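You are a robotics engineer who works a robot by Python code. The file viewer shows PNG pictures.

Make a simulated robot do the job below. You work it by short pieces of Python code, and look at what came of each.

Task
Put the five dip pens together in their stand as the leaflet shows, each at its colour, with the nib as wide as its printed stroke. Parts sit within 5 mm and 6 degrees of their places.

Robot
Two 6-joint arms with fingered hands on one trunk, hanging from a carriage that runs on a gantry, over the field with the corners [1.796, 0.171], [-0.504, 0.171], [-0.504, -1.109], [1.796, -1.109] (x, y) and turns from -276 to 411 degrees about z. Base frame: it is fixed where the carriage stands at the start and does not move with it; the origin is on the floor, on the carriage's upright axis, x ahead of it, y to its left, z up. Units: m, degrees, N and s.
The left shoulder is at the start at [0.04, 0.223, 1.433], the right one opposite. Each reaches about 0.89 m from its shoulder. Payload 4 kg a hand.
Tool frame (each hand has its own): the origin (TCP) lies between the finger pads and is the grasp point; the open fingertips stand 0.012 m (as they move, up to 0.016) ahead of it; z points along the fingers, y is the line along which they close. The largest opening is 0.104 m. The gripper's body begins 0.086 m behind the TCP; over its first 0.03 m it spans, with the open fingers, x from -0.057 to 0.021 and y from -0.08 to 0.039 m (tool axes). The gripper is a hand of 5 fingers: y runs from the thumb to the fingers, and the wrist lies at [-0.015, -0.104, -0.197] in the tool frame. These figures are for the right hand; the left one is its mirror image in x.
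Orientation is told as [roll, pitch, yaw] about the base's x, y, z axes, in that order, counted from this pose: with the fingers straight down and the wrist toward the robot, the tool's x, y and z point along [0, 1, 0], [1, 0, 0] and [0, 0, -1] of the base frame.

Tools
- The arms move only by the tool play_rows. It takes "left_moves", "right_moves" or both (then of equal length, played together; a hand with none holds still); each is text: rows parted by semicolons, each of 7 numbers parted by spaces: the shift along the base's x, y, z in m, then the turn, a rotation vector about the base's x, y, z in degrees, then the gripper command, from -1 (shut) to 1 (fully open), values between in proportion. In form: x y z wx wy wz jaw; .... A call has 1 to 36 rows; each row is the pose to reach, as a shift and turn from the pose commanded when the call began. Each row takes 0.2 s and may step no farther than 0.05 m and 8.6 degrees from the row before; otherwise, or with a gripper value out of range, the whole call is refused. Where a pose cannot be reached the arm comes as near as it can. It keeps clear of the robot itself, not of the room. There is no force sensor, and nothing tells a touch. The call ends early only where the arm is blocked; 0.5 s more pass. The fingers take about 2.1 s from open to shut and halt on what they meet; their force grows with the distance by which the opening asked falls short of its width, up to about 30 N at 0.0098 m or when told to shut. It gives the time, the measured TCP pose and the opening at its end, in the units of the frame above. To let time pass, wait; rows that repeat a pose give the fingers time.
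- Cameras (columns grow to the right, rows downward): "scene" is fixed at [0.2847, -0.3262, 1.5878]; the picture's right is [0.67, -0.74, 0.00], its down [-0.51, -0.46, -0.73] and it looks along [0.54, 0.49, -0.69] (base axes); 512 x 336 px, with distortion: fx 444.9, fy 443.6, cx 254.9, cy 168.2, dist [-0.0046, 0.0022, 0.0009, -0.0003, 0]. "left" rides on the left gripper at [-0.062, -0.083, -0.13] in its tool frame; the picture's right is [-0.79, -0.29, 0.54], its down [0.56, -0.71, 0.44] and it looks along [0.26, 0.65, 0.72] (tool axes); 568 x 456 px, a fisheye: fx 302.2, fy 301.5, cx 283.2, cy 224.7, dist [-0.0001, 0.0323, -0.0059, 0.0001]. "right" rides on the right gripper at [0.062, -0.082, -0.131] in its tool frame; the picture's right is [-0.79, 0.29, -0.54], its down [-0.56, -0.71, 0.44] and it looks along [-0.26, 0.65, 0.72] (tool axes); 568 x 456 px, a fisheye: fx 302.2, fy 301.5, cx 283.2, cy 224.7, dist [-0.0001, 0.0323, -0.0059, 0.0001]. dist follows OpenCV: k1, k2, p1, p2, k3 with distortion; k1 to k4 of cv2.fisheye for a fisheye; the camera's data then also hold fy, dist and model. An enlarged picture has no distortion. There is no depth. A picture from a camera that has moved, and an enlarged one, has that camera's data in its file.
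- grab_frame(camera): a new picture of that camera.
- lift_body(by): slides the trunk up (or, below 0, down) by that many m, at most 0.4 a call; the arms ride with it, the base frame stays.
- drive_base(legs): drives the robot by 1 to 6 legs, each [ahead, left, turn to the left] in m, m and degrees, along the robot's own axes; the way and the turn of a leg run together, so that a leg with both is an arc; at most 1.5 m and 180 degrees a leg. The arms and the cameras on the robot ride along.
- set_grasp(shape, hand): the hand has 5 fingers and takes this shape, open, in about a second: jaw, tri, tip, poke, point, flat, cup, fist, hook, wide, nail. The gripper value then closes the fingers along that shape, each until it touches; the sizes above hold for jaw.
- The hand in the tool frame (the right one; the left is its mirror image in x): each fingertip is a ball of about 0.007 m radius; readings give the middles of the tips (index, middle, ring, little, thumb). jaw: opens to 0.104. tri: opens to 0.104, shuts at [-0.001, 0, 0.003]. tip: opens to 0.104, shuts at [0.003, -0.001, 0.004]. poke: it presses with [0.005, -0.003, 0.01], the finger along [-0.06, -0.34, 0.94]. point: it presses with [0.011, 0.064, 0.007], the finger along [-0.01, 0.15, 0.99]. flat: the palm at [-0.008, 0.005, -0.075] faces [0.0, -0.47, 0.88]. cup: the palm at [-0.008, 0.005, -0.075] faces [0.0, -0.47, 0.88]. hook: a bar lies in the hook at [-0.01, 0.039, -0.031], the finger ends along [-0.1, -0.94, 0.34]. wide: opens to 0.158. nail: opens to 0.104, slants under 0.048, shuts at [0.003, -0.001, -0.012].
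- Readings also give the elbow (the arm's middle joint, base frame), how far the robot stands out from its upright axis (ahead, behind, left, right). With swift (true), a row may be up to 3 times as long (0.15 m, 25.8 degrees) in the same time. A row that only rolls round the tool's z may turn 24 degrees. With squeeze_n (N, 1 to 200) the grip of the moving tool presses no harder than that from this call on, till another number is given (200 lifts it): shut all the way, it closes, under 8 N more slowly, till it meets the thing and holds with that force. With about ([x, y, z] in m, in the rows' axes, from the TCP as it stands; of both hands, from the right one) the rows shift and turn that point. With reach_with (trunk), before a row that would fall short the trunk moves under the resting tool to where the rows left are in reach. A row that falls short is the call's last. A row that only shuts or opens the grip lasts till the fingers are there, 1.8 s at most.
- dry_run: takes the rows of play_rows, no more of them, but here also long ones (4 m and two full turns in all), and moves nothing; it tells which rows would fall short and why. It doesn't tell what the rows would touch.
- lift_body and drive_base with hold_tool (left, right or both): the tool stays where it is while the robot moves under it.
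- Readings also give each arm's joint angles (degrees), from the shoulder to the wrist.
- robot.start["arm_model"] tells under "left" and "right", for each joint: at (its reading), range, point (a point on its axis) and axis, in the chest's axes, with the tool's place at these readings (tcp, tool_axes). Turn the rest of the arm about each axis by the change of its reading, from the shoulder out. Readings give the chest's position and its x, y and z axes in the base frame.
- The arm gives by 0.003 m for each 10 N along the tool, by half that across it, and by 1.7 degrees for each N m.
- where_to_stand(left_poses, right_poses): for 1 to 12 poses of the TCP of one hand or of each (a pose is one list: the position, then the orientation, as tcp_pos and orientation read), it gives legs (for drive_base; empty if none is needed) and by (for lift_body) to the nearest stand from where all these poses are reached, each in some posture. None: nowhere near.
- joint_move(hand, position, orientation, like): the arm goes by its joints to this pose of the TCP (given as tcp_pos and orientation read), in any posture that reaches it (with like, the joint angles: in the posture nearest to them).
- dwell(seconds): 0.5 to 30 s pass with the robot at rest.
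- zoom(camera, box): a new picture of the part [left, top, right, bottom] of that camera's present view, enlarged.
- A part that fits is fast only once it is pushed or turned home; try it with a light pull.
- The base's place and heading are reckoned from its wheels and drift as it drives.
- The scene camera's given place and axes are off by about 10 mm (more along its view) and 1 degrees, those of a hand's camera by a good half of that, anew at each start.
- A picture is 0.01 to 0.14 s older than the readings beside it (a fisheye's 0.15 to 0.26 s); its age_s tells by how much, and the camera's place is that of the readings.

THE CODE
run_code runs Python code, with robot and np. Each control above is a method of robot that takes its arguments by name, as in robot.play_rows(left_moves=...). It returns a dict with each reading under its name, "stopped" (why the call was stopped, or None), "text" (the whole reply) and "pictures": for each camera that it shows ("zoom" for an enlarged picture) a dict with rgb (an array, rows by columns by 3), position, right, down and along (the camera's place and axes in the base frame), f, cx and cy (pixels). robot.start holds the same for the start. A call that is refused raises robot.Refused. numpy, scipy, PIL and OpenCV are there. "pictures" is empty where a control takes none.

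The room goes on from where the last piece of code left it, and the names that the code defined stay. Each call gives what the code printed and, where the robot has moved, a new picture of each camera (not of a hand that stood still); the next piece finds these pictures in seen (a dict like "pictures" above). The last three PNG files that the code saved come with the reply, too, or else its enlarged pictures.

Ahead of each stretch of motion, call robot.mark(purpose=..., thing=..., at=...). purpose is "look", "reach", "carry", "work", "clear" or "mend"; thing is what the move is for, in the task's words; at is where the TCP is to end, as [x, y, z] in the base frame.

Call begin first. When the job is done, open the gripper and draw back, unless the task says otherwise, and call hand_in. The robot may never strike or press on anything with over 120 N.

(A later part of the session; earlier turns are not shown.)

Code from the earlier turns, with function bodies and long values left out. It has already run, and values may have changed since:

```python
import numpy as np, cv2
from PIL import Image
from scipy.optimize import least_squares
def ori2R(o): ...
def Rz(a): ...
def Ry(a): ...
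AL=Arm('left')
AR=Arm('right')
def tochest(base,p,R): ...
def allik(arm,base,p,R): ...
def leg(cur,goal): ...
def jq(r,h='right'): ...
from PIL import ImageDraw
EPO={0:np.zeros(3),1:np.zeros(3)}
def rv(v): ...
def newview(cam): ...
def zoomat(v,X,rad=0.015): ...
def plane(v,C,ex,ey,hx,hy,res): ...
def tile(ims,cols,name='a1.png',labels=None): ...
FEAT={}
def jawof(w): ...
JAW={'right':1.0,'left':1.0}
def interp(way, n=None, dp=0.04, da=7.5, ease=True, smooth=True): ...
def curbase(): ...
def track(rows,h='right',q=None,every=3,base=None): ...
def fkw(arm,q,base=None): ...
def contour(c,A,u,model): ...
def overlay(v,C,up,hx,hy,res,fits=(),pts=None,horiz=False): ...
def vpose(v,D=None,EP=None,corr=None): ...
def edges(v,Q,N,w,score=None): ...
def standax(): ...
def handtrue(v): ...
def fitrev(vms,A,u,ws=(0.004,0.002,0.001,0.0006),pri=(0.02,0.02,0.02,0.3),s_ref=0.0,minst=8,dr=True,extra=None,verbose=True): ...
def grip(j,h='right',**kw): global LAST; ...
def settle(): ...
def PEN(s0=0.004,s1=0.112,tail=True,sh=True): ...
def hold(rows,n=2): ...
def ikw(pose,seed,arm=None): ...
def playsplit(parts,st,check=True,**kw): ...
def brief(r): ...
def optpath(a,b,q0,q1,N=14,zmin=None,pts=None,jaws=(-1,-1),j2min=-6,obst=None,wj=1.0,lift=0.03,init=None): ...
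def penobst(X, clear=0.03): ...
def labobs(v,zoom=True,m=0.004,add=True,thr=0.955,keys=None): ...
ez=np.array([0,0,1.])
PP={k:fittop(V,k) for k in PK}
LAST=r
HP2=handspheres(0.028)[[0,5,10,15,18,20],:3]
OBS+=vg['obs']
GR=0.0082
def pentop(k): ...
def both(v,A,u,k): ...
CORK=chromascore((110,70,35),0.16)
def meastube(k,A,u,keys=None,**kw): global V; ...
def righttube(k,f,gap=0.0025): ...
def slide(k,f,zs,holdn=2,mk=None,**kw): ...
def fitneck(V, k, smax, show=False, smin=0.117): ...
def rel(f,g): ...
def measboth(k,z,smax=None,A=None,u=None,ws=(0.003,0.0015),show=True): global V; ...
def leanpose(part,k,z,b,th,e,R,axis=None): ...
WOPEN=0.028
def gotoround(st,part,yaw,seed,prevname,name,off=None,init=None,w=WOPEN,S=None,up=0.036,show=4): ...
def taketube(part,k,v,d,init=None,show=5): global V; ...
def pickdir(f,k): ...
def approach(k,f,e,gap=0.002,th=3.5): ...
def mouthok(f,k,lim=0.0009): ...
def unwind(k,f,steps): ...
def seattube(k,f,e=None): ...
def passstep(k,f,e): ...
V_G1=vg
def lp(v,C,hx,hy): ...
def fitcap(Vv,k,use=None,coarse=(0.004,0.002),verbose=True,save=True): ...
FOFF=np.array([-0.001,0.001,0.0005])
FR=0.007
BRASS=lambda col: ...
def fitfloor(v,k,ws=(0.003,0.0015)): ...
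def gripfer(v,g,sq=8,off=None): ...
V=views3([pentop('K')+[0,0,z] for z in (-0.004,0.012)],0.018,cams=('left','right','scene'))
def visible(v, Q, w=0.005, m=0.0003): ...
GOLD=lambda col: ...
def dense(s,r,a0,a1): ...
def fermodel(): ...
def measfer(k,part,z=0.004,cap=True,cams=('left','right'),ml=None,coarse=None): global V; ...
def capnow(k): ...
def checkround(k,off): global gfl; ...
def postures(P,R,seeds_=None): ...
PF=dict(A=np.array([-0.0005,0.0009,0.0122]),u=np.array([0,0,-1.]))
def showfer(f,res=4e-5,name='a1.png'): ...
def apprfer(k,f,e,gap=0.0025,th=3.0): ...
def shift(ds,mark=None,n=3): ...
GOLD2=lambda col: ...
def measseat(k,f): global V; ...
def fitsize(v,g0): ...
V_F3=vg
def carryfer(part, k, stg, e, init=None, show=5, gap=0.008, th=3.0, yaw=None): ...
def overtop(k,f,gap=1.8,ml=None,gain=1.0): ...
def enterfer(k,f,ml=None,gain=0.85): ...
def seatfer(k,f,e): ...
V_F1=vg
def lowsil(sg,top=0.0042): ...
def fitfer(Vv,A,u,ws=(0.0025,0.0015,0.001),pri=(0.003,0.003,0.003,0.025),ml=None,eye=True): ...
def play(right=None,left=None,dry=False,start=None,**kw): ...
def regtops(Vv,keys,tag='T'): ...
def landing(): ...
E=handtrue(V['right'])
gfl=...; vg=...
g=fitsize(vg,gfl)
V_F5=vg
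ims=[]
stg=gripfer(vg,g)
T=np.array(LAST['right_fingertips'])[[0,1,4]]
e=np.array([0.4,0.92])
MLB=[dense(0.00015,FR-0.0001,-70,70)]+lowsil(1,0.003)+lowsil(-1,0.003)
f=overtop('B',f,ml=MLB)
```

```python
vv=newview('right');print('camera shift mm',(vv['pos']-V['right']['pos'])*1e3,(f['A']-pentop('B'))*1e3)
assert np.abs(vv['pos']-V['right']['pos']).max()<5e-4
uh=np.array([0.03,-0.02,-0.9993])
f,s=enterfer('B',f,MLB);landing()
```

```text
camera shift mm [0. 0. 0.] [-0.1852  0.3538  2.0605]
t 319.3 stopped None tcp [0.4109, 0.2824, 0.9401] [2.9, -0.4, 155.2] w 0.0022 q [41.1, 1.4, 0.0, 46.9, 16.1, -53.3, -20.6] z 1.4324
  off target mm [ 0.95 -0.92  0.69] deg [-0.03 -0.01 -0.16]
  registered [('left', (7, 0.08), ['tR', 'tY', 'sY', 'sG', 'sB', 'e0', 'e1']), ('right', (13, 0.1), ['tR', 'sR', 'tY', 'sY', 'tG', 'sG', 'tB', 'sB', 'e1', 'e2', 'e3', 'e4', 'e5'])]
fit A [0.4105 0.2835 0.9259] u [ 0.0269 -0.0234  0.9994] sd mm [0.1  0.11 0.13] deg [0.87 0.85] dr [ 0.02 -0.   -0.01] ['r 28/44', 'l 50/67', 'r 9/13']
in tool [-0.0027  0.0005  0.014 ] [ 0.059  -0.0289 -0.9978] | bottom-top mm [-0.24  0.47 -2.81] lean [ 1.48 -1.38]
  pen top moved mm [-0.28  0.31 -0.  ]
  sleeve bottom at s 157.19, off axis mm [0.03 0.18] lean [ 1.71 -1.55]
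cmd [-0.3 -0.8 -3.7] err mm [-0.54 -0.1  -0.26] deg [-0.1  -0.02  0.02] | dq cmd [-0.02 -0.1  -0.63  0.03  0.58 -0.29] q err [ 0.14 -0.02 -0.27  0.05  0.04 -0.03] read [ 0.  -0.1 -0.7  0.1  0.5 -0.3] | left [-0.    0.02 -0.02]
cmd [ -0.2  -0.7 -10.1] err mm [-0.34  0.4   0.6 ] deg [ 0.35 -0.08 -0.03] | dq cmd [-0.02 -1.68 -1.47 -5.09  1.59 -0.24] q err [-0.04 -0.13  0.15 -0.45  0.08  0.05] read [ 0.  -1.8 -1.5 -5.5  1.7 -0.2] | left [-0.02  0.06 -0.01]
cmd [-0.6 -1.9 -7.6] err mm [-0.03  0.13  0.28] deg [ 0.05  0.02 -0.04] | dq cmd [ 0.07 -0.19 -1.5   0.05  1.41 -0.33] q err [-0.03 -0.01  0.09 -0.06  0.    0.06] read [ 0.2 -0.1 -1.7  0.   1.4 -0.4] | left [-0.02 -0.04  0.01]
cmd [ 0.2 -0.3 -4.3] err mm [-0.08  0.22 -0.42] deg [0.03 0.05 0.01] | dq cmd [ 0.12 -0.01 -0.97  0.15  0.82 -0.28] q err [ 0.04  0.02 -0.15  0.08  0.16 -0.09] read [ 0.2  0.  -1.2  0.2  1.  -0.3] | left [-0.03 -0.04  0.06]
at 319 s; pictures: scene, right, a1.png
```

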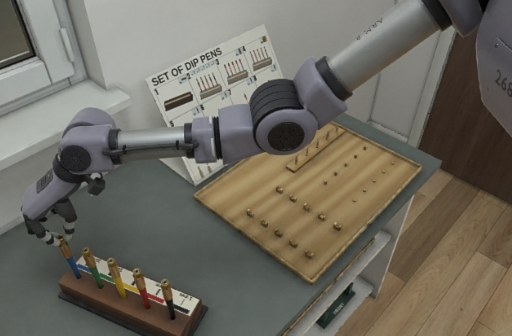

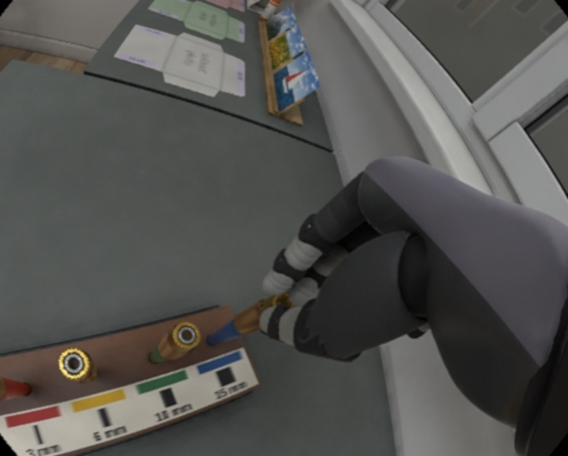

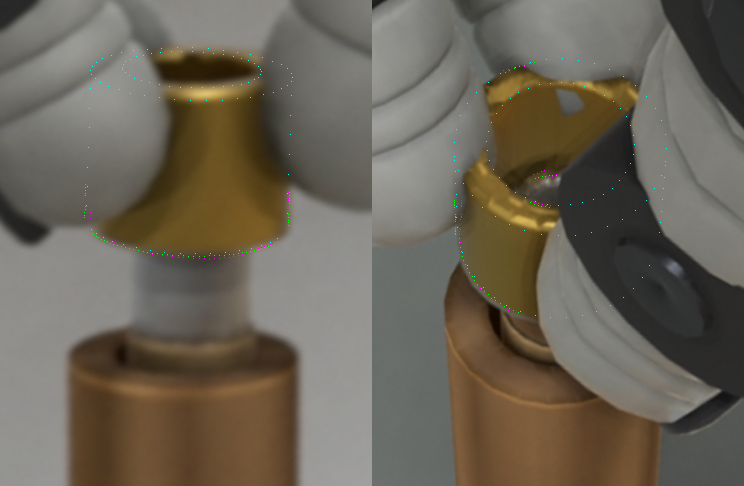

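```python
e=np.array([0.8,-0.55])
f,g=seatfer('B',f,e)
```

```text
t 322.1 stopped None tcp [0.4105, 0.2827, 0.9308] [3.4, 1.7, 155.2] w 0.0034 q [43.9, 1.3, 0.0, 40.5, 16.3, -52.0, -21.1] z 1.4324
  off target mm [0.26 0.08 0.94] deg [-0.04 -0.25 -0.28]
  registered [('left', (7, 0.12), ['tR', 'tY', 'sY', 'sG', 'sB', 'e0', 'e1']), ('right', (13, 0.1), ['tR', 'sR', 'tY', 'sY', 'tG', 'sG', 'tB', 'sB', 'e1', 'e2', 'e3', 'e4', 'e5'])]
ferrule bottom by the hand, mm from top [  0.08   0.32 -12.55]
  pen top moved mm [0.2  0.14 0.  ]
at 322 s; pictures: scene, right, a1.png
```

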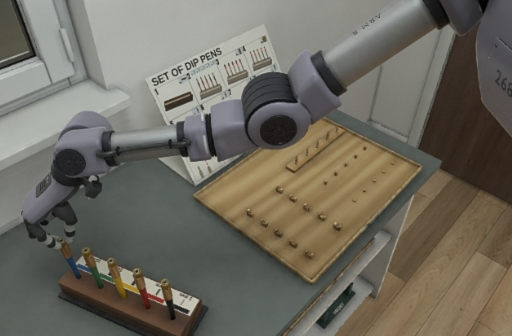

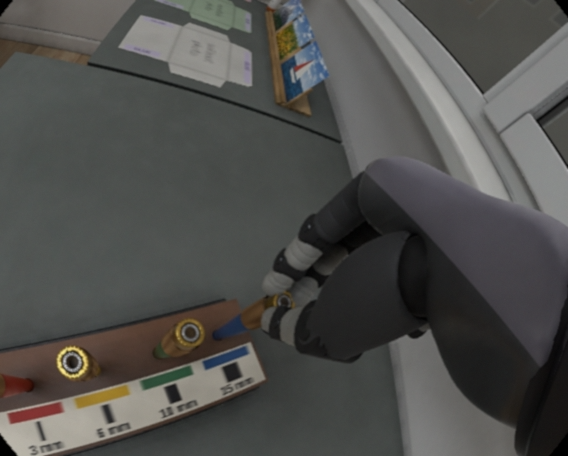

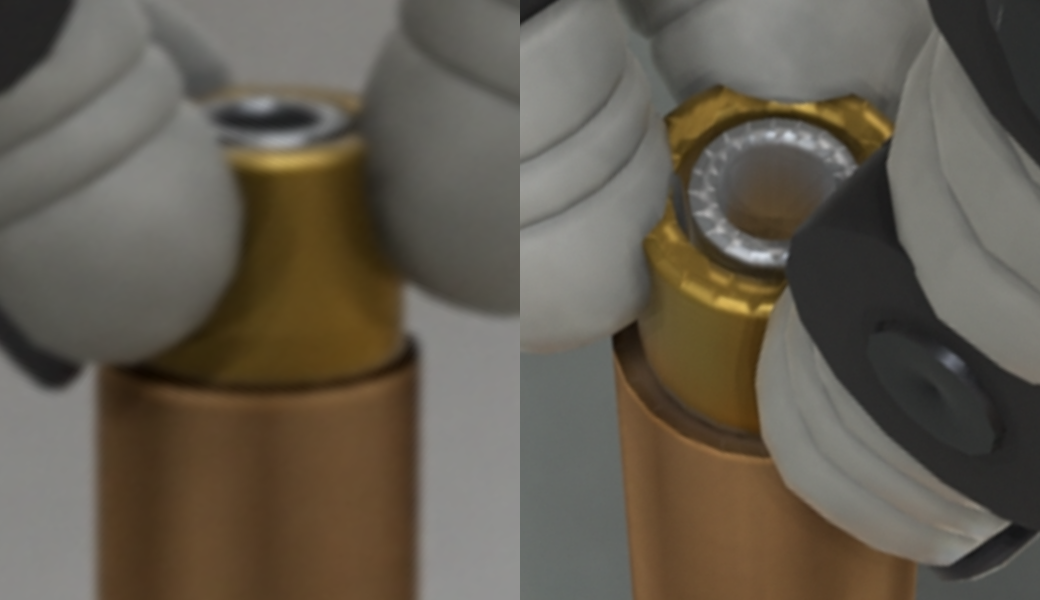

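```python
print(curbase(),standax())
NIB={'K':2,'R':4,'Y':1,'G':0,'B':3}
NX=lambda i:np.array([1.017+0.048*i,0.2013+0.0008*i,0.793])
def sols(P,R,base=None):
    return [(q,s,np.minimum(q-AR.rng[:,0],AR.rng[:,1]-q).min()) for q,s,W in allik(AR,base or curbase(),P,R) if q[1]>-8]
for k in 'KRYGB':
    for (ya,yb) in ((91,199.7),(271,19.7)):
        for tl in (0,-15,-25,-35,-45):
            a=sols(NX(NIB[k]),ori2R([0,0,ya])@Ry(tl));b=sols(pentop(k)+[0,0,0.02],ori2R([0,0,yb])@Ry(tl))
            if a and b: print(k,ya,tl,[(x[0].round(0).astype(int).tolist(),round(float(x[1]),3),int(x[2])) for x in a],'->',[(x[0].round(0).astype(int).tolist(),round(float(x[1]),3),int(x[2])) for x in b])
Image.new('RGB',(8,8)).save('a1.png')
```

```text
(np.float64(0.7774115568769314), np.float64(-0.3507244931599695), np.float64(139.64694440723446), np.float64(1.4324)) (array([-0.3367,  0.9416,  0.    ]), array([0.9416, 0.3367, 0.    ]))
K 91 0 [([-48, 47, 61, -82, -8, 169], 0.009, 2)] -> [([13, -7, 96, 24, -89, -56], 0.101, 15), ([14, 9, 83, -139, 78, 117], 0.103, 24)]
K 91 -15 [([-44, 39, 74, -27, -29, 96], 0.044, 21)] -> [([6, 6, 93, -147, 69, 112], 0.095, 16)]
K 91 -25 [([-40, 35, 75, -26, -41, 84], 0.063, 25)] -> [([1, 4, 98, -153, 62, 108], 0.089, 11)]
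K 91 -35 [([-35, 31, 73, -30, -50, 76], 0.075, 31)] -> [([-3, 2, 101, -157, 52, 102], 0.081, 7)]
K 91 -45 [([-29, 27, 67, -37, -57, 71], 0.08, 36), ([-30, 41, 79, 161, 65, -119], 0.097, 2)] -> [([-8, -1, 101, -159, 41, 95], 0.069, 4)]
R 91 0 [([-50, 54, 66, 133, 8, -39], 0.017, 16), ([-47, 54, 50, -159, -9, -107], 0.019, 4)] -> [([21, -2, 85, 29, -86, -57], 0.108, 20), ([22, 11, 70, -136, 76, 113], 0.097, 27)]
R 91 -15 [([-48, 45, 54, -60, -12, 138], 0.013, 18)] -> [([14, -7, 93, 18, -77, -65], 0.102, 15), ([14, 9, 82, -143, 67, 109], 0.094, 20)]
R 91 -25 [([-45, 40, 61, -35, -26, 102], 0.037, 20)] -> [([9, 8, 88, -148, 60, 106], 0.087, 15)]
R 91 -35 [([-41, 37, 62, -33, -37, 89], 0.055, 25)] -> [([5, 6, 91, -152, 51, 101], 0.078, 11)]
R 91 -45 [([-35, 33, 59, -37, -45, 81], 0.066, 30), ([-36, 46, 70, 163, 53, -111], 0.088, 0)] -> [([0, 4, 93, -155, 41, 95], 0.065, 9)]
Y 91 0 [([-45, 40, 72, -37, -16, 116], 0.02, 20)] -> [([30, 1, 71, 33, -82, -60], 0.094, 24), ([32, 12, 54, -134, 73, 106], 0.081, 29)]
Y 91 -15 [([-40, 35, 79, -23, -36, 87], 0.056, 25)] -> [([22, -2, 82, 23, -74, -65], 0.105, 20), ([23, 11, 69, -140, 65, 104], 0.089, 24)]
Y 91 -25 [([-36, 31, 78, -26, -47, 78], 0.072, 30)] -> [([17, -5, 87, 17, -66, -70], 0.1, 17), ([17, 10, 76, -144, 58, 102], 0.083, 20)]
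Y 91 -35 [([-31, 27, 75, -32, -55, 71], 0.081, 35)] -> [([12, -8, 90, 13, -57, -76], 0.093, 15), ([13, 9, 80, -147, 49, 98], 0.073, 16)]
Y 91 -45 [([-25, 23, 69, -39, -61, 66], 0.084, 40), ([-26, 37, 82, 159, 70, -123], 0.098, 5)] -> [([8, 7, 82, -150, 39, 92], 0.06, 14)]
G 91 0 [([-41, 36, 79, -24, -24, 98], 0.036, 24)] -> [([43, 4, 49, 37, -76, -67], 0.056, 27), ([45, 13, 29, -132, 67, 95], 0.044, 26)]
G 91 -15 [([-36, 31, 82, -22, -43, 80], 0.066, 30)] -> [([31, 1, 68, 28, -69, -69], 0.095, 24), ([33, 12, 52, -136, 61, 97], 0.077, 27)]
G 91 -25 [([-31, 27, 81, -27, -52, 72], 0.078, 35)] -> [([25, -1, 74, 23, -63, -72], 0.098, 22), ([26, 12, 61, -139, 54, 95], 0.076, 24)]
G 91 -35 [([-26, 23, 76, -34, -59, 66], 0.085, 40)] -> [([20, -3, 79, 18, -54, -77], 0.09, 19), ([21, 11, 67, -142, 46, 92], 0.067, 22)]
G 91 -45 [([-20, 19, 70, -42, -64, 63], 0.087, 42), ([-22, 33, 84, 155, 74, -127], 0.098, 8)] -> [([16, -5, 81, 14, -44, -82], 0.079, 17), ([17, 9, 70, -143, 36, 86], 0.053, 21)]
B 91 -15 [([-47, 41, 66, -35, -21, 109], 0.029, 19)] -> [([44, 4, 45, 33, -62, -76], 0.054, 27), ([47, 13, 25, -132, 54, 85], 0.039, 23)]
B 91 -25 [([-43, 38, 69, -29, -34, 92], 0.051, 22)] -> [([36, 2, 57, 28, -57, -77], 0.081, 25), ([38, 12, 41, -134, 49, 85], 0.06, 29)]
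B 91 -35 [([-38, 34, 68, -31, -44, 82], 0.066, 27)] -> [([30, 1, 64, 23, -50, -80], 0.084, 23), ([31, 11, 49, -135, 42, 82], 0.058, 28)]
B 91 -45 [([-33, 31, 64, -36, -51, 75], 0.074, 33), ([-34, 44, 76, 163, 59, -115], 0.095, 1)] -> [([25, -1, 68, 20, -41, -85], 0.073, 21), ([26, 10, 54, -134, 33, 75], 0.046, 30)]
at 322 s; pictures: a1.png
```

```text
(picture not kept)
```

```python
b0=np.array(curbase(),float)
def nibeval(B,k,tl):
    Rp=ori2R([0,0,91])@Ry(tl);Rq=ori2R([0,0,199.7])@Ry(tl);out=[]
    for P,R,sd in [(NX(NIB[k]),Rp,(-40,35,72,-28,-40,85)),(NX(NIB[k])+[0,0,0.03],Rp,(-40,35,72,-28,-40,85)),(pentop(k)+[0,0,0.012],Rq,(20,-3,80,20,-62,-72)),(pentop(k)+[0,0,0.045],Rq,(20,-3,80,20,-62,-72))]:
        q,e_,sv,Ps=AR.ik(*tochest(tuple(B),P,R),np.array(sd,float));mg=np.minimum(q-AR.rng[:,0],AR.rng[:,1]-q).min()
        out.append(min((sv-0.03)/0.015,(mg-8)/6,(q[1]+8)/2.5) if e_<1e-3 else -5)
    return min(out)
res_=[]
for dx,dy,dt,dz in [(0,0,0,0),(0,0,0,0.05),(0,0,0,-0.05),(0,0,5,0),(0,0,10,0),(0,0,15,0),(0.02,-0.04,5,0),(0.03,-0.08,7,-0.02),(0.03,-0.08,7,0),(0.04,-0.04,10,0),(0.06,-0.02,12,0),(0.05,0,10,0),(0.05,-0.03,5,0),(0.08,0,15,0),(0.03,-0.03,12,0),(0,-0.05,10,0),(0.06,-0.05,10,0),(0.06,-0.05,15,0),(0.1,0,20,0),(0.1,-0.03,20,0)]:
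    B=b0+[dx,dy,dt,dz];r_={k:max((round(nibeval(B,k,tl),2),tl) for tl in (-15,-20,-25,-30,-35)) for k in 'KRYGB'}
    print((dx,dy,dt,dz),min(v[0] for v in r_.values()),{k:(float(v[0]),v[1]) for k,v in r_.items()})
```

```text
(0, 0, 0, 0) -2.69 {'K': (-2.69, -15), 'R': (-0.65, -20), 'Y': (1.77, -15), 'G': (2.55, -20), 'B': (2.29, -35)}
(0, 0, 0, 0.05) -1.96 {'K': (-1.96, -15), 'R': (-0.84, -25), 'Y': (1.3, -20), 'G': (2.26, -25), 'B': (1.25, -35)}
(0, 0, 0, -0.05) -3.45 {'K': (-3.45, -15), 'R': (-2.8, -30), 'Y': (0.78, -20), 'G': (2.33, -25), 'B': (0.45, -35)}
(0, 0, 5, 0) -0.23 {'K': (-0.23, -15), 'R': (0.23, -30), 'Y': (2.31, -30), 'G': (3.13, -30), 'B': (1.28, -35)}
(0, 0, 10, 0) 0.05 {'K': (0.05, -25), 'R': (0.07, -35), 'Y': (1.82, -35), 'G': (2.77, -35), 'B': (0.42, -35)}
(0, 0, 15, 0) -0.51 {'K': (0.2, -35), 'R': (-0.51, -35), 'Y': (0.91, -35), 'G': (1.8, -35), 'B': (-0.29, -35)}
(0.02, -0.04, 5, 0) 0.94 {'K': (0.94, -20), 'R': (1.39, -35), 'Y': (2.88, -25), 'G': (3.49, -30), 'B': (2.34, -35)}
(0.03, -0.08, 7, -0.02) 1.63 {'K': (2.24, -30), 'R': (1.63, -35), 'Y': (3.65, -35), 'G': (3.56, -30), 'B': (1.68, -35)}
(0.03, -0.08, 7, 0) 0.75 {'K': (2.26, -30), 'R': (1.35, -35), 'Y': (3.41, -35), 'G': (3.17, -30), 'B': (0.75, -35)}
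(0.04, -0.04, 10, 0) 1.05 {'K': (1.27, -25), 'R': (1.05, -35), 'Y': (3.24, -35), 'G': (3.72, -30), 'B': (1.57, -35)}
(0.06, -0.02, 12, 0) 0.54 {'K': (0.83, -25), 'R': (0.54, -35), 'Y': (2.91, -35), 'G': (3.5, -35), 'B': (1.14, -35)}
(0.05, 0, 10, 0) -0.05 {'K': (-0.05, -15), 'R': (0.23, -35), 'Y': (2.38, -35), 'G': (3.35, -30), 'B': (1.06, -35)}
(0.05, -0.03, 5, 0) 0.11 {'K': (0.11, -15), 'R': (0.99, -25), 'Y': (2.71, -20), 'G': (3.21, -20), 'B': (2.19, -35)}
(0.08, 0, 15, 0) 0.03 {'K': (0.28, -25), 'R': (0.03, -35), 'Y': (2.49, -35), 'G': (3.51, -35), 'B': (0.67, -35)}
(0.03, -0.03, 12, 0) 0.46 {'K': (1.04, -30), 'R': (0.46, -35), 'Y': (2.44, -35), 'G': (3.44, -35), 'B': (0.89, -35)}
(0, -0.05, 10, 0) 0.91 {'K': (1.86, -35), 'R': (0.91, -35), 'Y': (2.63, -35), 'G': (3.49, -35), 'B': (1.31, -35)}
(0.06, -0.05, 10, 0) 1.44 {'K': (1.8, -25), 'R': (1.44, -35), 'Y': (3.29, -30), 'G': (3.46, -30), 'B': (1.85, -35)}
(0.06, -0.05, 15, 0) 0.58 {'K': (1.8, -35), 'R': (0.58, -35), 'Y': (2.72, -35), 'G': (3.23, -35), 'B': (1.07, -35)}
(0.1, 0, 20, 0) -0.42 {'K': (0.47, -30), 'R': (-0.42, -35), 'Y': (1.98, -35), 'G': (3.08, -35), 'B': (0.19, -35)}
(0.1, -0.03, 20, 0) -0.09 {'K': (1.3, -35), 'R': (-0.09, -35), 'Y': (2.28, -35), 'G': (3.17, -35), 'B': (0.5, -35)}
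at 322 s; pictures: none, as the robot has not moved
```

```python
st=handtrue(V['right']);j=jawof(WOPEN);a=(st[0]+[0,0,0.045],st[1])
robot.mark(purpose='clear',thing='brass ferrule of the blue pen',at=a[0].tolist());grip(j)
playsplit([(None,[(st[0]+[0,0,0.012],st[1],j),(*a,j)])],st)
M1=(np.array([0.74,0.235,0.96]),ori2R([0,0,135])@Ry(-12))
robot.mark(purpose='reach',thing='1 mm nib for the black pen',at=[1.113,0.203,0.79])
LAST=robot.set_grasp(shape='tip',hand='right');brief(LAST);print(np.array(LAST['right_fingertips']).tolist());JAW['right']=1.0
WN=0.014;jn=jawof(WN)
W=optpath(a,M1,ikw(a,jq(LAST)),ikw(M1,(0,15,95,0,-60,25)),pts=HP2,zmin=0.85,jaws=(1,jn),lift=0.01,obst=lambda X:penobst(X,0.02))
rows=interp(W,dp=0.042,da=8.0);n=len(rows);rows=[(p_,R_,float(max(jn,1-(1-jn)*(i+1)/max(n-3,1)))) for i,(p_,R_,_) in enumerate(rows)]
track(rows,every=3)
playsplit([(None,hold(rows,2))],a)
print(np.array(LAST['right_fingertips']).tolist(),LAST['right_gripper_width'])
```

```text
t 323.6 stopped None tcp [0.4107, 0.2827, 0.9306] [3.4, 1.7, 155.2] w 0.0278 q [44.0, 1.3, 0.0, 40.5, 16.3, -52.0, -21.2] z 1.4324
  tips [[0.0071, 0.0214, 0.004], [-0.0101, 0.0207, 0.0045], [-0.0001, -0.022, 0.0032]]
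t 324.5 stopped None tcp [0.412, 0.2827, 0.9759] [3.4, 1.7, 155.2] w 0.0277 q [41.6, 1.5, 0.0, 52.8, 14.6, -61.6, -18.0] z 1.4324
  off target mm [ 0.69  0.75 -0.5 ] deg [-0.02 -0.01 -0.2 ]
t 325.4 stopped None tcp [0.4118, 0.2827, 0.9758] [3.4, 1.7, 155.2] w 0.0974 q [41.7, 1.5, 0.0, 52.6, 14.7, -61.6, -18.0] z 1.4324
[[0.0105, 0.0532, 0.0052], [-0.0096, -0.0041, -0.0434], [-0.0263, -0.0067, -0.0547], [-0.0423, -0.0098, -0.0619], [-0.0008, -0.059, 0.0015]]
   2 [0.503 0.272 0.978] [ 25.   5.  80.  11. -70. -11.] 0.0 0.107 elb [ 0.78 -0.02  1.13] w [0.59 0.23 1.18]
   5 [0.615 0.256 0.975] [  7.  13. 101.   8. -71.  -2.] 0.0 0.097 elb [ 0.89 -0.05  1.1 ] w [0.69 0.19 1.17]
   8 [0.721 0.238 0.963] [-11.  23. 112.   5. -66.  11.] 0.0 0.086 elb [ 1.   -0.07  1.12] w [0.78 0.15 1.16]
   9 [0.74  0.235 0.96 ] [-15.  25. 114.   4. -64.  14.] 0.0 0.083 elb [ 1.02 -0.07  1.12] w [0.8  0.14 1.16]
track right 10 rows: min sv 0.083 margin 25 err 0.0000 max dq 10
t 329.0 stopped None tcp [0.7416, 0.236, 0.9591] [-11.8, -0.3, 135.1] w 0.0127 q [-15.0, 25.7, 0.0, 113.7, 4.4, -63.2, 14.7] z 1.4324
  off target mm [ 0.86 -0.95 -0.4 ] deg [-0.03  0.3  -0.11]
[[0.0064, 0.013, 0.0041], [-0.0099, -0.0042, -0.0468], [-0.0262, -0.0076, -0.0551], [-0.0423, -0.0098, -0.0619], [0.0009, -0.0151, 0.0037]] 0.0127
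at 329 s; pictures: scene, right
```

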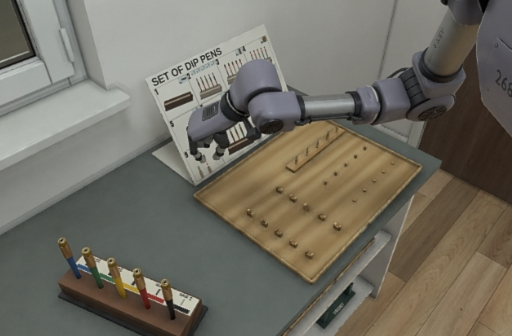

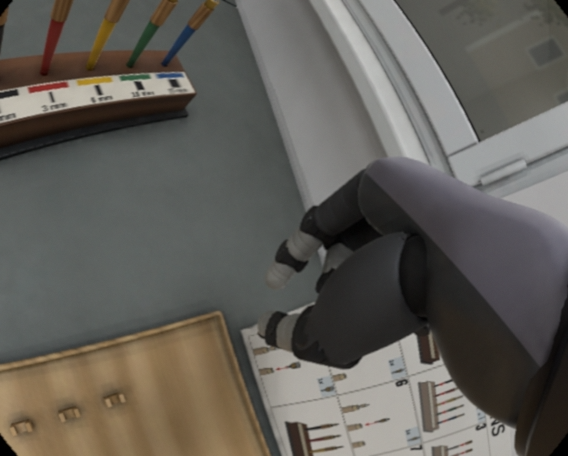

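```python
PSI=21.0;PINCH=np.array([0.0033,-0.001,0.0039])
def nibR(yaw,tl,psi=None): return ori2R([0,0,yaw])@Ry(tl)@Rz(PSI if psi is None else psi)
def nibeval(B,k,tl,det=False):
    Rp=nibR(91,tl);Rq=nibR(199.7,tl);out=[]
    for P,R,sd in [(NX(NIB[k])-[0,0,0.003],Rp,(-40,30,72,-25,-45,100)),(NX(NIB[k])+[0,0,0.03],Rp,(-40,30,72,-25,-45,100)),(pentop(k)+[0,0,0.012],Rq,(20,-3,80,15,-70,-50)),(pentop(k)+[0,0,0.045],Rq,(20,-3,80,15,-70,-50))]:
        q,e_,sv,Ps=AR.ik(*tochest(tuple(B),P-R@PINCH,R),np.array(sd,float));mg=np.minimum(q-AR.rng[:,0],AR.rng[:,1]-q).min()
        out.append(min((sv-0.03)/0.015,(mg-8)/6,(q[1]+8)/2.5) if e_<1e-3 else -5)
        if det: print(k,q.round(0),round(sv,3),round(mg))
    return min(out)
from scipy.optimize import minimize
for tl in (0,-8,-15,-22,-30):
    print('tilt',tl,'here',[round(nibeval(b0,k,tl),1) for k in 'KRYGB'])
    best=None
    for x0 in ([0.03,-0.06,8],[0.08,-0.06,15],[0.0,-0.1,5]):
        fo=lambda x:-min(min(nibeval(b0+[x[0]*0.01,x[1]*0.01,x[2],0],k,tl) for k in 'KRB'),2.0)+0.02*np.linalg.norm(x)
        s_=minimize(fo,[x0[0]*100,x0[1]*100,x0[2]],method='Nelder-Mead',options=dict(maxfev=120,initial_simplex=np.array([x0[0]*100,x0[1]*100,x0[2]])+np.r_[[[0,0,0]],3*np.eye(3)]))
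        if best is None or s_.fun<best.fun: best=s_
    B=b0+[best.x[0]*0.01,best.x[1]*0.01,best.x[2],0];print('   best',best.x.round(1),[round(nibeval(B,k,tl),1) for k in 'KRYGB'])
```

```text
tilt 0 here [np.float64(-2.0), np.float64(-1.5), np.float64(1.5), np.float64(2.5), np.float64(-0.2)]
   best [3.8 0.1 5.9] [np.float64(-0.4), np.float64(-0.9), np.float64(0.9), np.float64(1.9), np.float64(-0.6)]
tilt -8 here [np.float64(-3.5), np.float64(-0.6), np.float64(1.6), np.float64(2.5), np.float64(0.7)]
   best [ 2.6 -3.1  5. ] [np.float64(0.2), np.float64(0.2), np.float64(2.1), np.float64(3.1), np.float64(0.2)]
tilt -15 here [np.float64(-4.8), np.float64(-1.6), np.float64(0.8), np.float64(2.3), np.float64(1.2)]
   best [ 2.2 -5.3  5.7] [np.float64(1.0), np.float64(1.0), np.float64(3.0), np.float64(3.7), np.float64(1.0)]
tilt -22 here [np.float64(-6.0), np.float64(-2.7), np.float64(-0.1), np.float64(2.0), np.float64(1.9)]
   best [ 2.3 -6.8  7.3] [np.float64(1.7), np.float64(1.7), np.float64(3.6), np.float64(3.3), np.float64(1.7)]
tilt -30 here [-5, np.float64(-3.7), np.float64(-1.0), np.float64(1.2), np.float64(2.4)]
   best [ 1.2 -7.3  8.9] [np.float64(2.0), np.float64(2.0), np.float64(3.3), np.float64(2.8), np.float64(2.0)]
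at 329 s; pictures: none, as the robot has not moved
```

```python
TL=-22;BN=b0+[0.023,-0.068,7.3,0]
for k in 'KRYGB': nibeval(BN,k,TL,True)
pl=fkw(AL,jq(LAST,'left'));print('left',pl[0],jq(LAST,'left'))
for t_ in (0.33,0.66,1):
    q,e_,sv,Ps=AL.ik(*tochest(tuple(b0+(BN-b0)*t_),*pl),jq(LAST,'left'));print(q.round(0),round(e_,4),round(sv,3),np.minimum(q-AL.rng[:,0],AL.rng[:,1]-q).min().round(0))
print(leg(curbase()[:3],BN[:3]))
```

```text
K [-34.  36.  66. -19. -50. 101.] 0.079 32
K [-41.  41.  76. -13. -55. 103.] 0.088 25
K [  2.  -3. 101.   7. -55. -42.] 0.093 20
K [  3.  -4. 106.   6. -61. -41.] 0.094 19
R [-39.  40.  54. -21. -35. 111.] 0.055 27
R [-48.  44.  65. -15. -41. 112.] 0.065 18
R [ 10.   2.  92.  13. -54. -41.] 0.091 25
R [ 10.   3.  97.  12. -59. -40.] 0.095 26
Y [-30.  33.  69. -20. -56.  97.] 0.086 36
Y [-36.  38.  79. -15. -62.  98.] 0.094 30
Y [ 18.   7.  81.  18. -51. -43.] 0.087 30
Y [ 18.   7.  86.  17. -56. -41.] 0.093 30
G [-25.  30.  71. -22. -61.  93.] 0.091 41
G [-30.  34.  80. -17. -67.  93.] 0.096 36
G [ 27.  10.  67.  24. -47. -48.] 0.079 33
G [ 27.  10.  73.  23. -53. -46.] 0.087 33
B [-38.  38.  61. -19. -43. 106.] 0.069 28
B [-45.  43.  72. -14. -48. 107.] 0.078 21
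B [ 40.  12.  45.  32. -41. -58.] 0.055 35
B [ 38.  13.  54.  29. -47. -53.] 0.07 36
left [ 0.3536 -0.0607  0.9248] [ 36.5   0.1  38.9  60.2 -84.4   4.4]
[ 44.  -3.  26.  58. -81.   1.] 0.0124 0.01 20.0
[ 40.  -7.  37.  53. -81.   7.] 0.033 0.029 16.0
[ 42. -10.  34.  50. -79.   9.] 0.0524 0.025 13.0
[-0.05912014797482006, 0.040801684317565035, 7.296303481242973]
at 329 s; pictures: none, as the robot has not moved
```

```python
robot.mark(purpose='reach',thing='1 mm nib for the black pen',at=[1.113,0.203,0.79])
LAST=robot.drive_base(legs=[leg(curbase()[:3],BN[:3])]);brief(LAST)
EPOCH=3;EPO[3]=EPO[2].copy();lastL=None
settle();V={c:newview(c) for c in ('left','right')}
for c in V: print(c,{n:((o[0]-FEAT[n])*1e3).round(1).tolist() for n,o in labobs(V[c],m=0.009,thr=0.94).items()})
def fitepoch(Vv):
    vs=list(Vv.values());obs=[[o for o in OBS if o['v'] is v] for v in vs];e0=EPO[EPOCH].copy()
    def res(x):
        EP=dict(EPO);EP[EPOCH]=x[:3];r=[(x[:3]-e0)/[0.01,0.01,0.01]]
        for i,(v,ob) in enumerate(zip(vs,obs)):
            c=x[3+6*i:9+6*i];r.append(c/np.r_[[np.radians(0.13)]*3,[0.0008]*3]);t,R=vpose(v,EP=EP,corr=c)
            for o in ob:
                Xc=(FEAT[o['name']]-t)@R;r.append(np.cross(Xc/np.linalg.norm(Xc),o['d'])/o['sig'])
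        return np.concatenate(r)
    s=least_squares(res,np.r_[e0,np.zeros(6*len(vs))],x_scale=1e-3,loss='soft_l1');EPO[EPOCH]=s.x[:3].copy()
    for i,v in enumerate(vs): v['corr']=s.x[3+6*i:9+6*i].copy();print(v['cam'],len(obs[i]),np.degrees(v['corr'][:3]).round(2),(v['corr'][3:]*1e3).round(2))
    print('epoch',EPO[EPOCH][:2]*1e3,np.degrees(EPO[EPOCH][2]))
fitepoch(V);OBS=[o for o in OBS if all(o['v'] is not v for v in V.values())]
print(curbase(),vpose(V['left'])[0])
for c in V: print(c,{n:((o[0]-FEAT[n])*1e3).round(1).tolist() for n,o in labobs(V[c],zoom=False,add=False).items()})
Image.fromarray(V['left']['raw']).save('a1.png')
```

```text
t 330.2 stopped None tcp [0.6909, 0.1574, 0.9588] [-11.8, -0.1, 142.4] w 0.0126 q [-14.9, 25.6, 0.0, 113.7, 4.4, -63.3, 14.6] z 1.432
left {'tK': [-0.9, -2.2, 0.0], 'sK': [-0.8, -2.2, 0.0], 'sR': [-0.9, -2.5, 0.0], 'sY': [-0.7, -2.9, 0.0], 'sG': [-0.6, -3.4, 0.0], 'e0': [-0.8, -1.9, 0.0]}
right {'tK': [0.1, -1.7, 0.0], 'sK': [0.1, -1.7, 0.0], 'tR': [0.4, -1.6, 0.0], 'sR': [0.4, -1.5, 0.0], 'tY': [0.7, -1.6, 0.0], 'sY': [0.6, -1.6, 0.0], 'tG': [0.9, -1.6, 0.0], 'sG': [1.0, -1.6, 0.0], 'tB': [1.2, -1.7, 0.0], 'sB': [1.3, -1.7, 0.0], 'e0': [-0.0, -1.7, 0.0], 'e1': [0.2, -1.6, 0.0], 'e2': [0.5, -1.6, 0.0], 'e3': [0.9, -1.5, 0.0], 'e4': [1.1, -1.6, 0.0], 'e5': [1.5, -1.8, 0.0]}
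left 6 [ 0.13  0.03 -0.04] [-0.05 -0.22  0.11]
right 16 [0.11 0.04 0.01] [ 0.05  0.23 -0.35]
epoch [-0.728   0.7631] 0.029901691263623544
(np.float64(0.8023425510707043), np.float64(-0.4177353513618402), np.float64(147.0994751690772), np.float64(1.432)) [ 0.2504 -0.2564  1.0482]
left {'tK': [0.0, 0.1, 0.0], 'sK': [0.1, -0.1, 0.0], 'sR': [-0.1, 0.0, 0.0], 'sY': [-0.0, -0.0, 0.0], 'sG': [-0.0, -0.0, 0.0], 'e0': [0.0, 0.1, 0.0]}
right {'tK': [-0.1, -0.0, 0.0], 'sK': [-0.0, -0.0, 0.0], 'tR': [-0.0, 0.1, 0.0], 'sR': [0.0, 0.1, 0.0], 'tY': [-0.0, 0.0, 0.0], 'sY': [-0.0, 0.0, 0.0], 'tG': [-0.0, 0.1, 0.0], 'sG': [-0.0, 0.0, 0.0], 'tB': [-0.1, 0.0, 0.0], 'sB': [-0.0, -0.0, 0.0], 'e0': [-0.0, -0.0, 0.0], 'e1': [0.0, 0.0, 0.0], 'e2': [0.0, -0.0, 0.0], 'e3': [0.1, 0.0, 0.0], 'e4': [0.0, -0.0, 0.0], 'e5': [0.0, -0.0, 0.0]}
at 330 s; pictures: scene, right, left, a1.png
```

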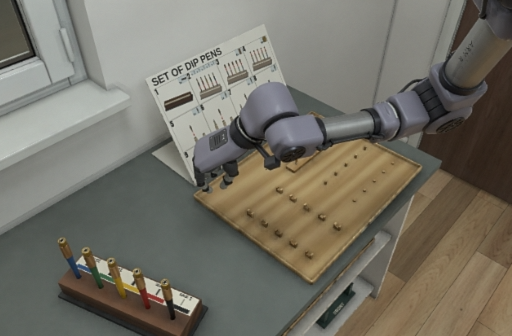

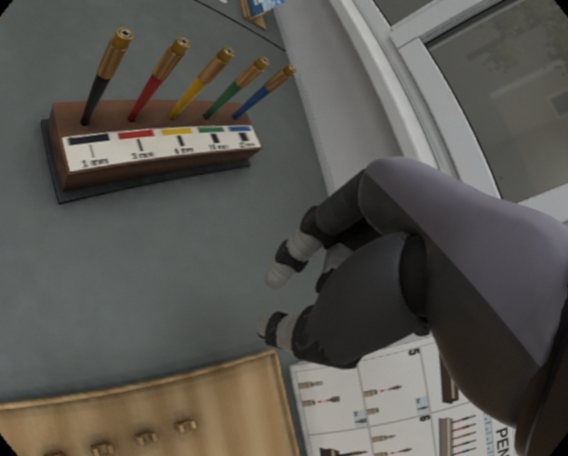

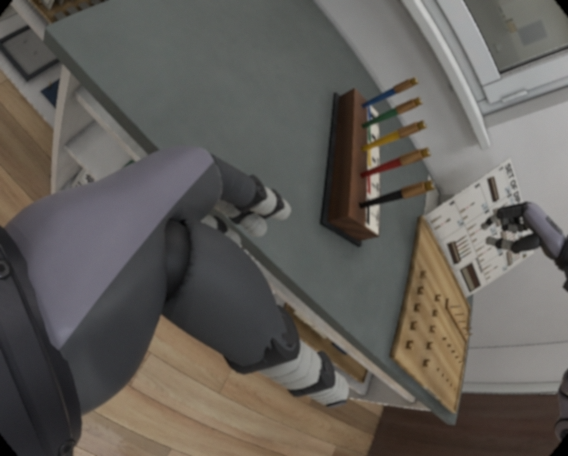

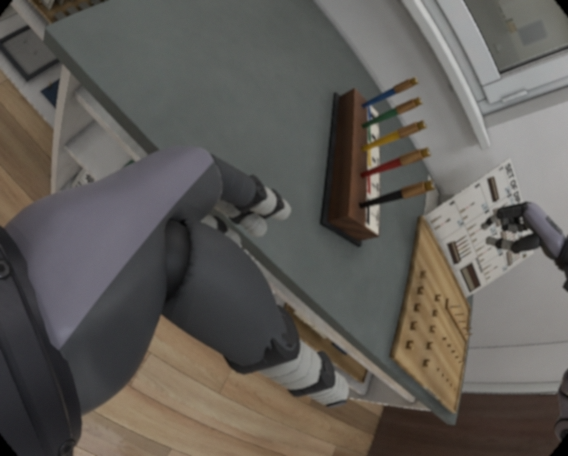

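```python
V['scene']=newview('scene');lastL=V['left']
LUM=lambda col:col.mean(-1)
def fitsock(Vv,k,use=None,coarse=(0.003,0.0015),save=True,verbose=True,top=('right','scene')):
    use=use or list(Vv);A=PP[k]['A'];u=PP[k]['u']
    piv=lambda A_,u_:np.r_[(A_+u_*0.02-FEAT['h'+k])[:2]/7e-4,(A_[2]-0.7687)/2e-4]
    use=[c for c in use if zoomat(Vv[c],A+u*0.155,0.015) is not None]
    for c in use: zoomat(Vv[c],A+u*0.125,0.02);zoomat(Vv[c],A+u*0.09,0.025)
    f=fitrev([(Vv[c],[('sil',0.118,0.145,GR,GR)],CORK) for c in use],A,u,ws=coarse,s_ref=0.13,verbose=False,extra=piv) if coarse else dict(A=A,u=u)
    vms=[(Vv[c],[('sil',0.150,0.158,FR,FR)]+PEN(0.07,0.108,False,False)) for c in use]
    vms+=[(Vv[c],[dense(0.1597,0.0040,0,355)],LUM) for c in use if c in top]
    f=fitrev(vms,f['A'],f['u'],ws=(0.0009,0.0006,0.0004),s_ref=0.16,extra=piv,verbose=verbose)
    print('  ',k,'top moved mm',((f['A']+0.16*f['u']-pentop(k))*1e3).round(2),'lean',np.degrees(f['u'][:2]).round(2))
    if save: PP[k]=dict(A=f['A'],u=f['u']);FEAT['T'+k]=f['A']+0.15*f['u']
    f['use']=use;return f
ims=[]
for k in 'KRYGB':
    g=fitsock(V,k)
    ims.append([overlay(V[c],g['A']+0.155*g['u'],ez,0.010,0.011,8e-5,[g],pts=contour(vpose(V[c])[0],g['A'],g['u'],[('cir',0.16,0.00265,[(0,350)])])[0]) for c in V])
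tile([ims[i][j] for j in range(3) for i in range(5)],5)
```

```text
fit A [0.4862 0.0713 0.769 ] u [0.0057 0.004  1.    ] sd mm [0.04 0.04 0.05] deg [0.06 0.07] dr [0.11 0.02 0.03 0.04 0.08] ['l 38/74', 'r 32/74', 's 33/74', 'r 85/119', 's 119/119']
   K top moved mm [ 1.16 -0.39  0.33] lean [0.33 0.23]
fit A [0.4667 0.1249 0.7689] u [0.0033 0.0016 1.    ] sd mm [0.04 0.05 0.05] deg [0.05 0.07] dr [0.11 0.01 0.04 0.   0.08] ['l 42/74', 'r 34/74', 's 34/74', 'r 88/119', 's 119/119']
   R top moved mm [ 0.07 -0.21  0.33] lean [0.19 0.09]
fit A [0.4481 0.1793 0.7688] u [ 0.0011 -0.0101  0.9999] sd mm [0.04 0.05 0.05] deg [0.06 0.08] dr [ 0.03 -0.    0.03  0.03  0.05] ['l 35/74', 'r 33/74', 's 10/74', 'r 97/119', 's 119/119']
   Y top moved mm [ 0.23 -0.04  0.36] lean [ 0.07 -0.58]
fit A [0.4294 0.2304 0.7689] u [0.003  0.0018 1.    ] sd mm [0.04 0.06 0.05] deg [0.05 0.08] dr [ 0.1  -0.   -0.01  0.04  0.05] ['l 35/74', 'r 36/74', 's 34/74', 'r 93/119', 's 119/119']
   G top moved mm [ 0.21 -0.51  0.26] lean [0.17 0.1 ]
fit A [0.4105 0.2826 0.7688] u [0.0031 0.0051 1.    ] sd mm [0.04 0.06 0.04] deg [0.05 0.09] dr [0.06 0.02 0.06 0.04 0.06] ['l 21/74', 'r 33/74', 's 47/74', 'r 114/119', 's 119/119']
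   B top moved mm [0.22 0.33 0.05] lean [0.18 0.29]
at 330 s; pictures: a1.png
```

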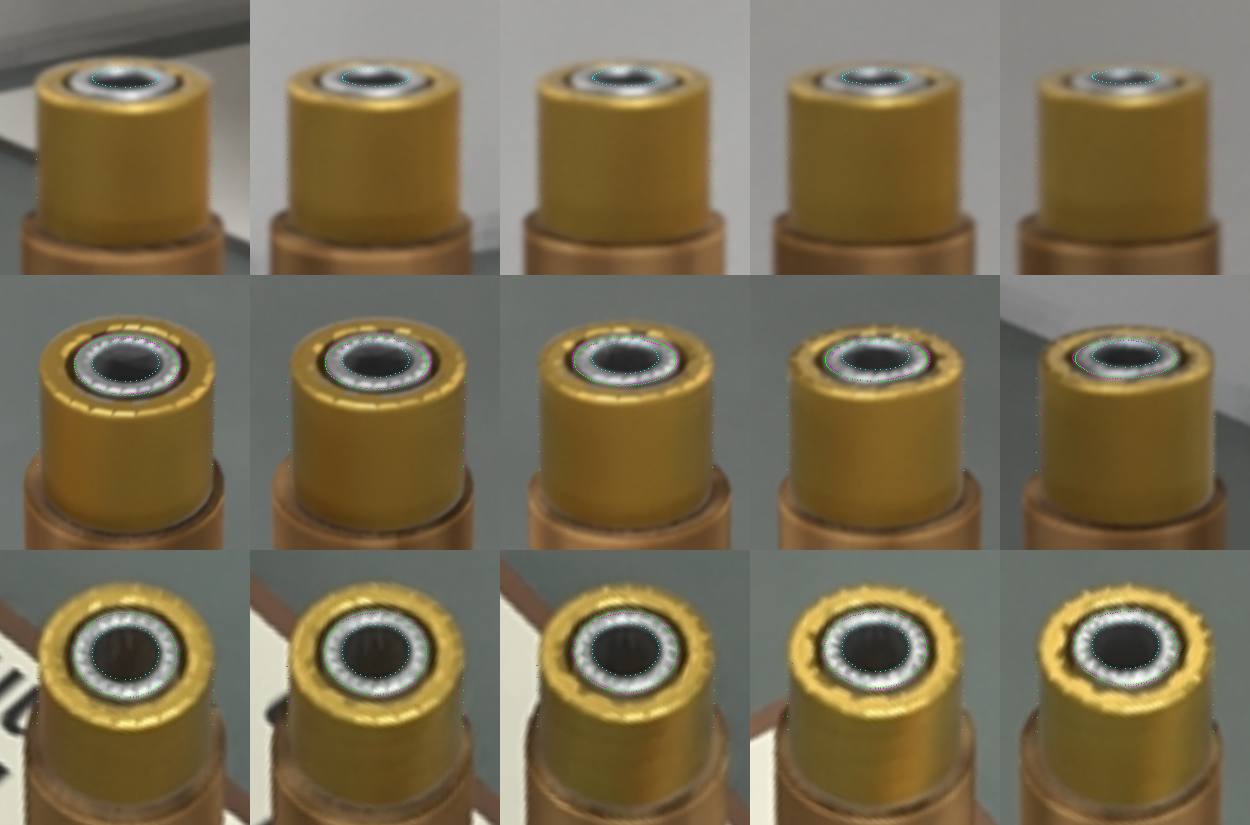

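```python
for i in range(5): zoomat(V['scene'],NX(i),0.02)
def gridplane(v,C,ex,ey,hx,hy,res,step=0.002):
    im=Image.fromarray(plane(v,np.array(C),np.array(ex),np.array(ey),hx,hy,res));dr=ImageDraw.Draw(im)
    for x in np.arange(-round(hx/step),round(hx/step)+1)*step:
        for y in np.arange(-round(hy/step),round(hy/step)+1)*step:
            i,j=(x+hx)/res,(hy-y)/res;big=abs(x)<1e-9 or abs(round(y/0.01)*0.01-y)<1e-9
            dr.point([(i,j)]+([(i+1,j),(i,j+1),(i+1,j+1)] if big else []),fill=(0,255,255) if big else (0,255,0))
    return np.array(im)
ims=[];labs=[]
for nm,v,ii in [('F1',V_F1,(0,1,2)),('F3',V_F3,(1,)),('F5',V_F5,(1,2,3,4)),('G1',V_G1,(3,4)),('sc',V['scene'],(0,1,2,3,4))]:
    for i in ii: ims.append(gridplane(v,[*NX(i)[:2],0.775],[1,0,0],[0,1,0],0.008,0.008,6e-5));labs.append('%s N%d'%(nm,i+1))
tile(ims,5,'a1.png',labs)
```

```text
at 330 s; pictures: a1.png
```

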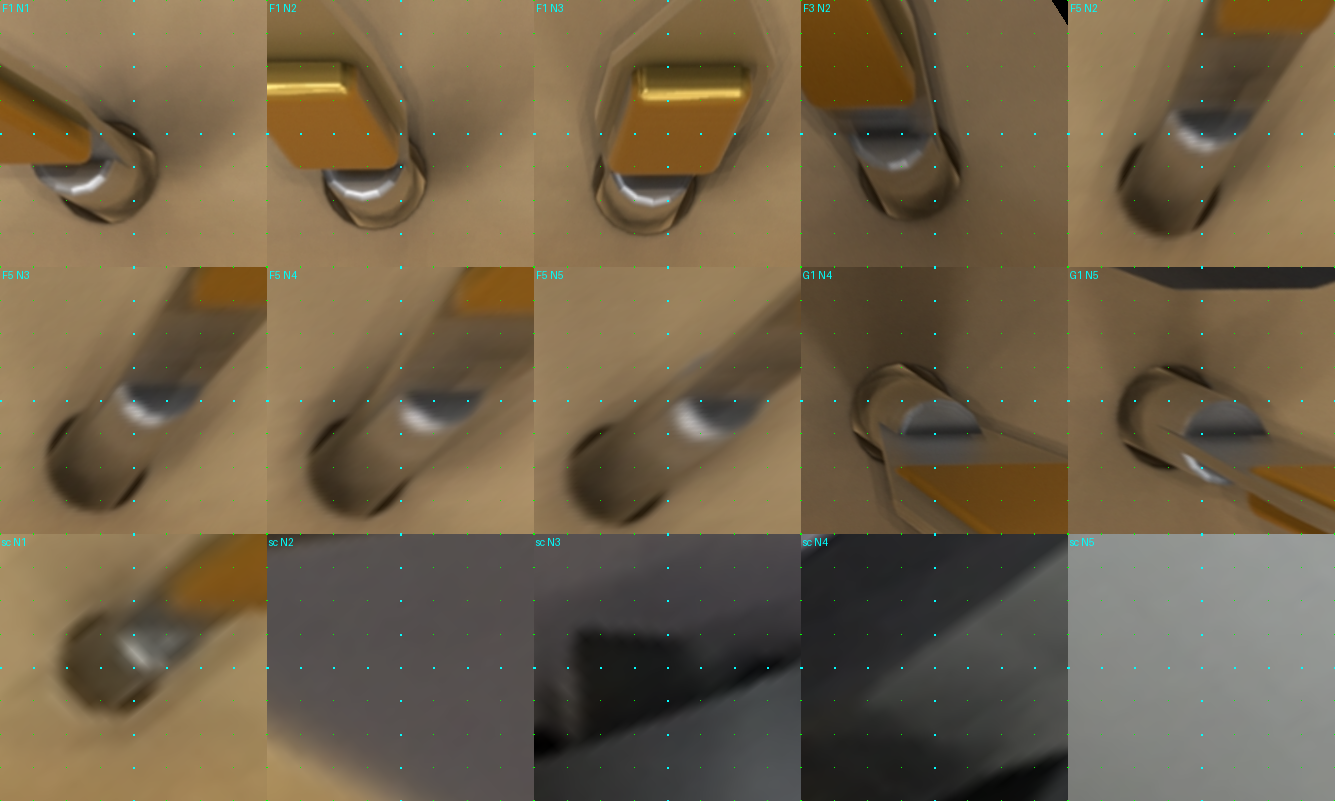

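```python
NO=lambda i:np.array([1.0154+0.048*i,0.1998+0.00045*i,0.7788])   # top of the shank
NW=[0.010,0.008,0.008,0.015,0.008];NT=[0.010,0.006,0.001,0.015,0.003];NNAME={'K':'1 mm nib for the black pen','R':'3 mm nib for the red pen','Y':'6 mm nib for the yellow pen','G':'10 mm nib for the green pen','B':'15 mm nib for the blue pen'}
NG=dict(yf=-0.0017,yb=0.0004,z0=0.0047,z1=0.0167,fw=0.375,rho=0.0005,top=0.027)
from scipy.spatial import ConvexHull
def boxsil(c,O,Rn,lo,hi,rho,step=0.0005):
    # outline of a rounded box seen from c
    lo=np.array(lo)+rho;hi=np.array(hi)-rho
    C=np.array([[x,y,z] for x in (lo[0],hi[0]) for y in (lo[1],hi[1]) for z in (lo[2],hi[2])])@Rn.T+O
    d=C.mean(0)-c;d/=np.linalg.norm(d);e1=np.cross(d,ez);e1/=np.linalg.norm(e1);e2=np.cross(e1,d)
    P2=np.c_[(C-c)@e1,(C-c)@e2]/((C-c)@d)[:,None];h=ConvexHull(P2).vertices;Q=[];N=[]
    for a,b in zip(h,np.roll(h,-1)):
        L=np.linalg.norm(C[b]-C[a]);n=np.cross(C[b]-C[a],C[a]-c);n/=np.linalg.norm(n)
        if n@(C[a]-C.mean(0))<0:n=-n
        for t in (np.arange(max(int(L/step),1))+0.5)/max(int(L/step),1): Q.append(C[a]+t*(C[b]-C[a])+rho*n);N.append(n)
    return np.array(Q),np.array(N)
def ressil(c,O,Rn,i): return boxsil(c,O,Rn,(-NG['fw']*NW[i],NG['yf'],NG['z0']),(NG['fw']*NW[i],NG['yb'],NG['z1']),NG['rho'])
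ORG=lambda col:np.clip((col[...,0]-col[...,2])/(col.sum(-1)+6),0.2,0.42)*600
def fit6(items,O,Rn,ws,pri,piv=np.zeros(3),minst=15,verbose=True,extra=None):
    # items: (view, fn(c,O,Rn)->(Q,N), score); pri: 3 shifts, 3 turns (nib axes); piv in nib axes
    x=np.zeros(6);P0=O+Rn@piv
    def pose(x):
        R_=Rn@rv(x[3:]);return P0+x[:3]-R_@piv,R_
    for w in ws:
        O_,R_=pose(x);Js=[];ts=[];dbg=[]
        for v,fn,sc in items:
            Q,N=fn(vpose(v)[0],O_,R_);t,st_,ok=edges(v,Q,N,w,sc);ok&=st_>minst
            J=np.c_[N,np.cross(Q-(O_+R_@piv),N)@R_];Js.append(J[ok]);ts.append(t[ok]);dbg.append((v,Q,N,t,ok,None))
        J=np.concatenate(Js);t=np.concatenate(ts);fs=max(1.2,w/4/1e-4)
        def fo(dx):
            r=(J@dx-t)/1e-4;r=np.sign(r)*fs*np.sqrt(np.log1p((r/fs)**2));return np.r_[0.35*r,(x+dx)/np.array(pri),extra(*pose(x+dx)) if extra else []]
        s=least_squares(fo,np.zeros(6),x_scale=1e-3);x=x+s.x
    O_,R_=pose(x);sd=np.sqrt(np.diag(np.linalg.inv(s.jac.T@s.jac)))
    if verbose: print('fit6 shift',(x[:3]*1e3).round(2),'turn',np.degrees(x[3:]).round(1),'sd',(sd[:3]*1e3).round(2),np.degrees(sd[3:]).round(1),['%s %d/%d'%(d[0]['cam'][0],(np.abs(j@s.x-t_)<2e-4).sum(),len(d[1])) for j,t_,d in zip(Js,ts,dbg)])
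    return dict(O=O_,R=R_,dbg=dbg,sd=sd)
def bladeline(i,n=12):
    w,t=NW[i]/2,NT[i]/2;pts=[(0.0023,0),(w,0.0085),(w,0.0167),(t,NG['top'])];pts=pts+[(-x,z) for x,z in pts[::-1]];out=[]
    for a,b in zip(pts[:-1],pts[1:]): out+=[(a[0]+(b[0]-a[0])*s_,y,a[1]+(b[1]-a[1])*s_) for s_ in np.linspace(0,1,n) for y in (-0.0004,0.0004)]
    return np.array(out)
ims=[]
for v,i in [(V_F1,0),(V_F1,1),(V_F1,2),(V_F5,2),(V_F5,3),(V_F5,4)]:
    g=fit6([(v,lambda c,O,R_:ressil(c,O,R_,i),ORG)],NO(i),Rz(0.5),(0.003,0.0015,0.0007,0.0004),(0.003,0.003,0.0005,0.003,0.003,0.003))
    ims.append(overlay(v,g['O']+[0,0,0.011],ez,0.009,0.017,8e-5 ,[g],pts=np.r_[bladeline(i)@g['R'].T+g['O'],contour(vpose(v)[0],g['O'],ez,[('cir',0,0.0023,[(0,350)]),('cir',-0.0031,0.0029,[(-110,110)])])[0]]))
tile(ims,6)
```

```text
fit6 shift [ 0.14 -1.42 -0.2 ] turn [ 0.  0. -0.] sd [0.33 0.18 0.49] [0.2 0.2 0.2] ['r 60/70']
fit6 shift [ 0.29 -1.48 -0.09] turn [ 0. -0. -0.] sd [0.15 0.19 0.49] [0.2 0.2 0.2] ['r 46/66']
fit6 shift [ 0.1  -1.43 -0.17] turn [ 0. -0.  0.] sd [0.11 0.19 0.49] [0.2 0.2 0.2] ['r 48/67']
fit6 shift [-1.25 -2.53 -0.31] turn [0. 0. 0.] sd [0.56 0.71 0.47] [0.2 0.2 0.2] ['r 43/65']
fit6 shift [-1.63 -2.34 -0.52] turn [ 0. -0.  0.] sd [0.71 0.68 0.46] [0.2 0.2 0.2] ['r 47/86']
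fit6 shift [-2.62 -2.7  -0.23] turn [-0. -0. -0.] sd [0.87 0.68 0.46] [0.2 0.2 0.2] ['r 53/66']
at 330 s; pictures: a1.png
```

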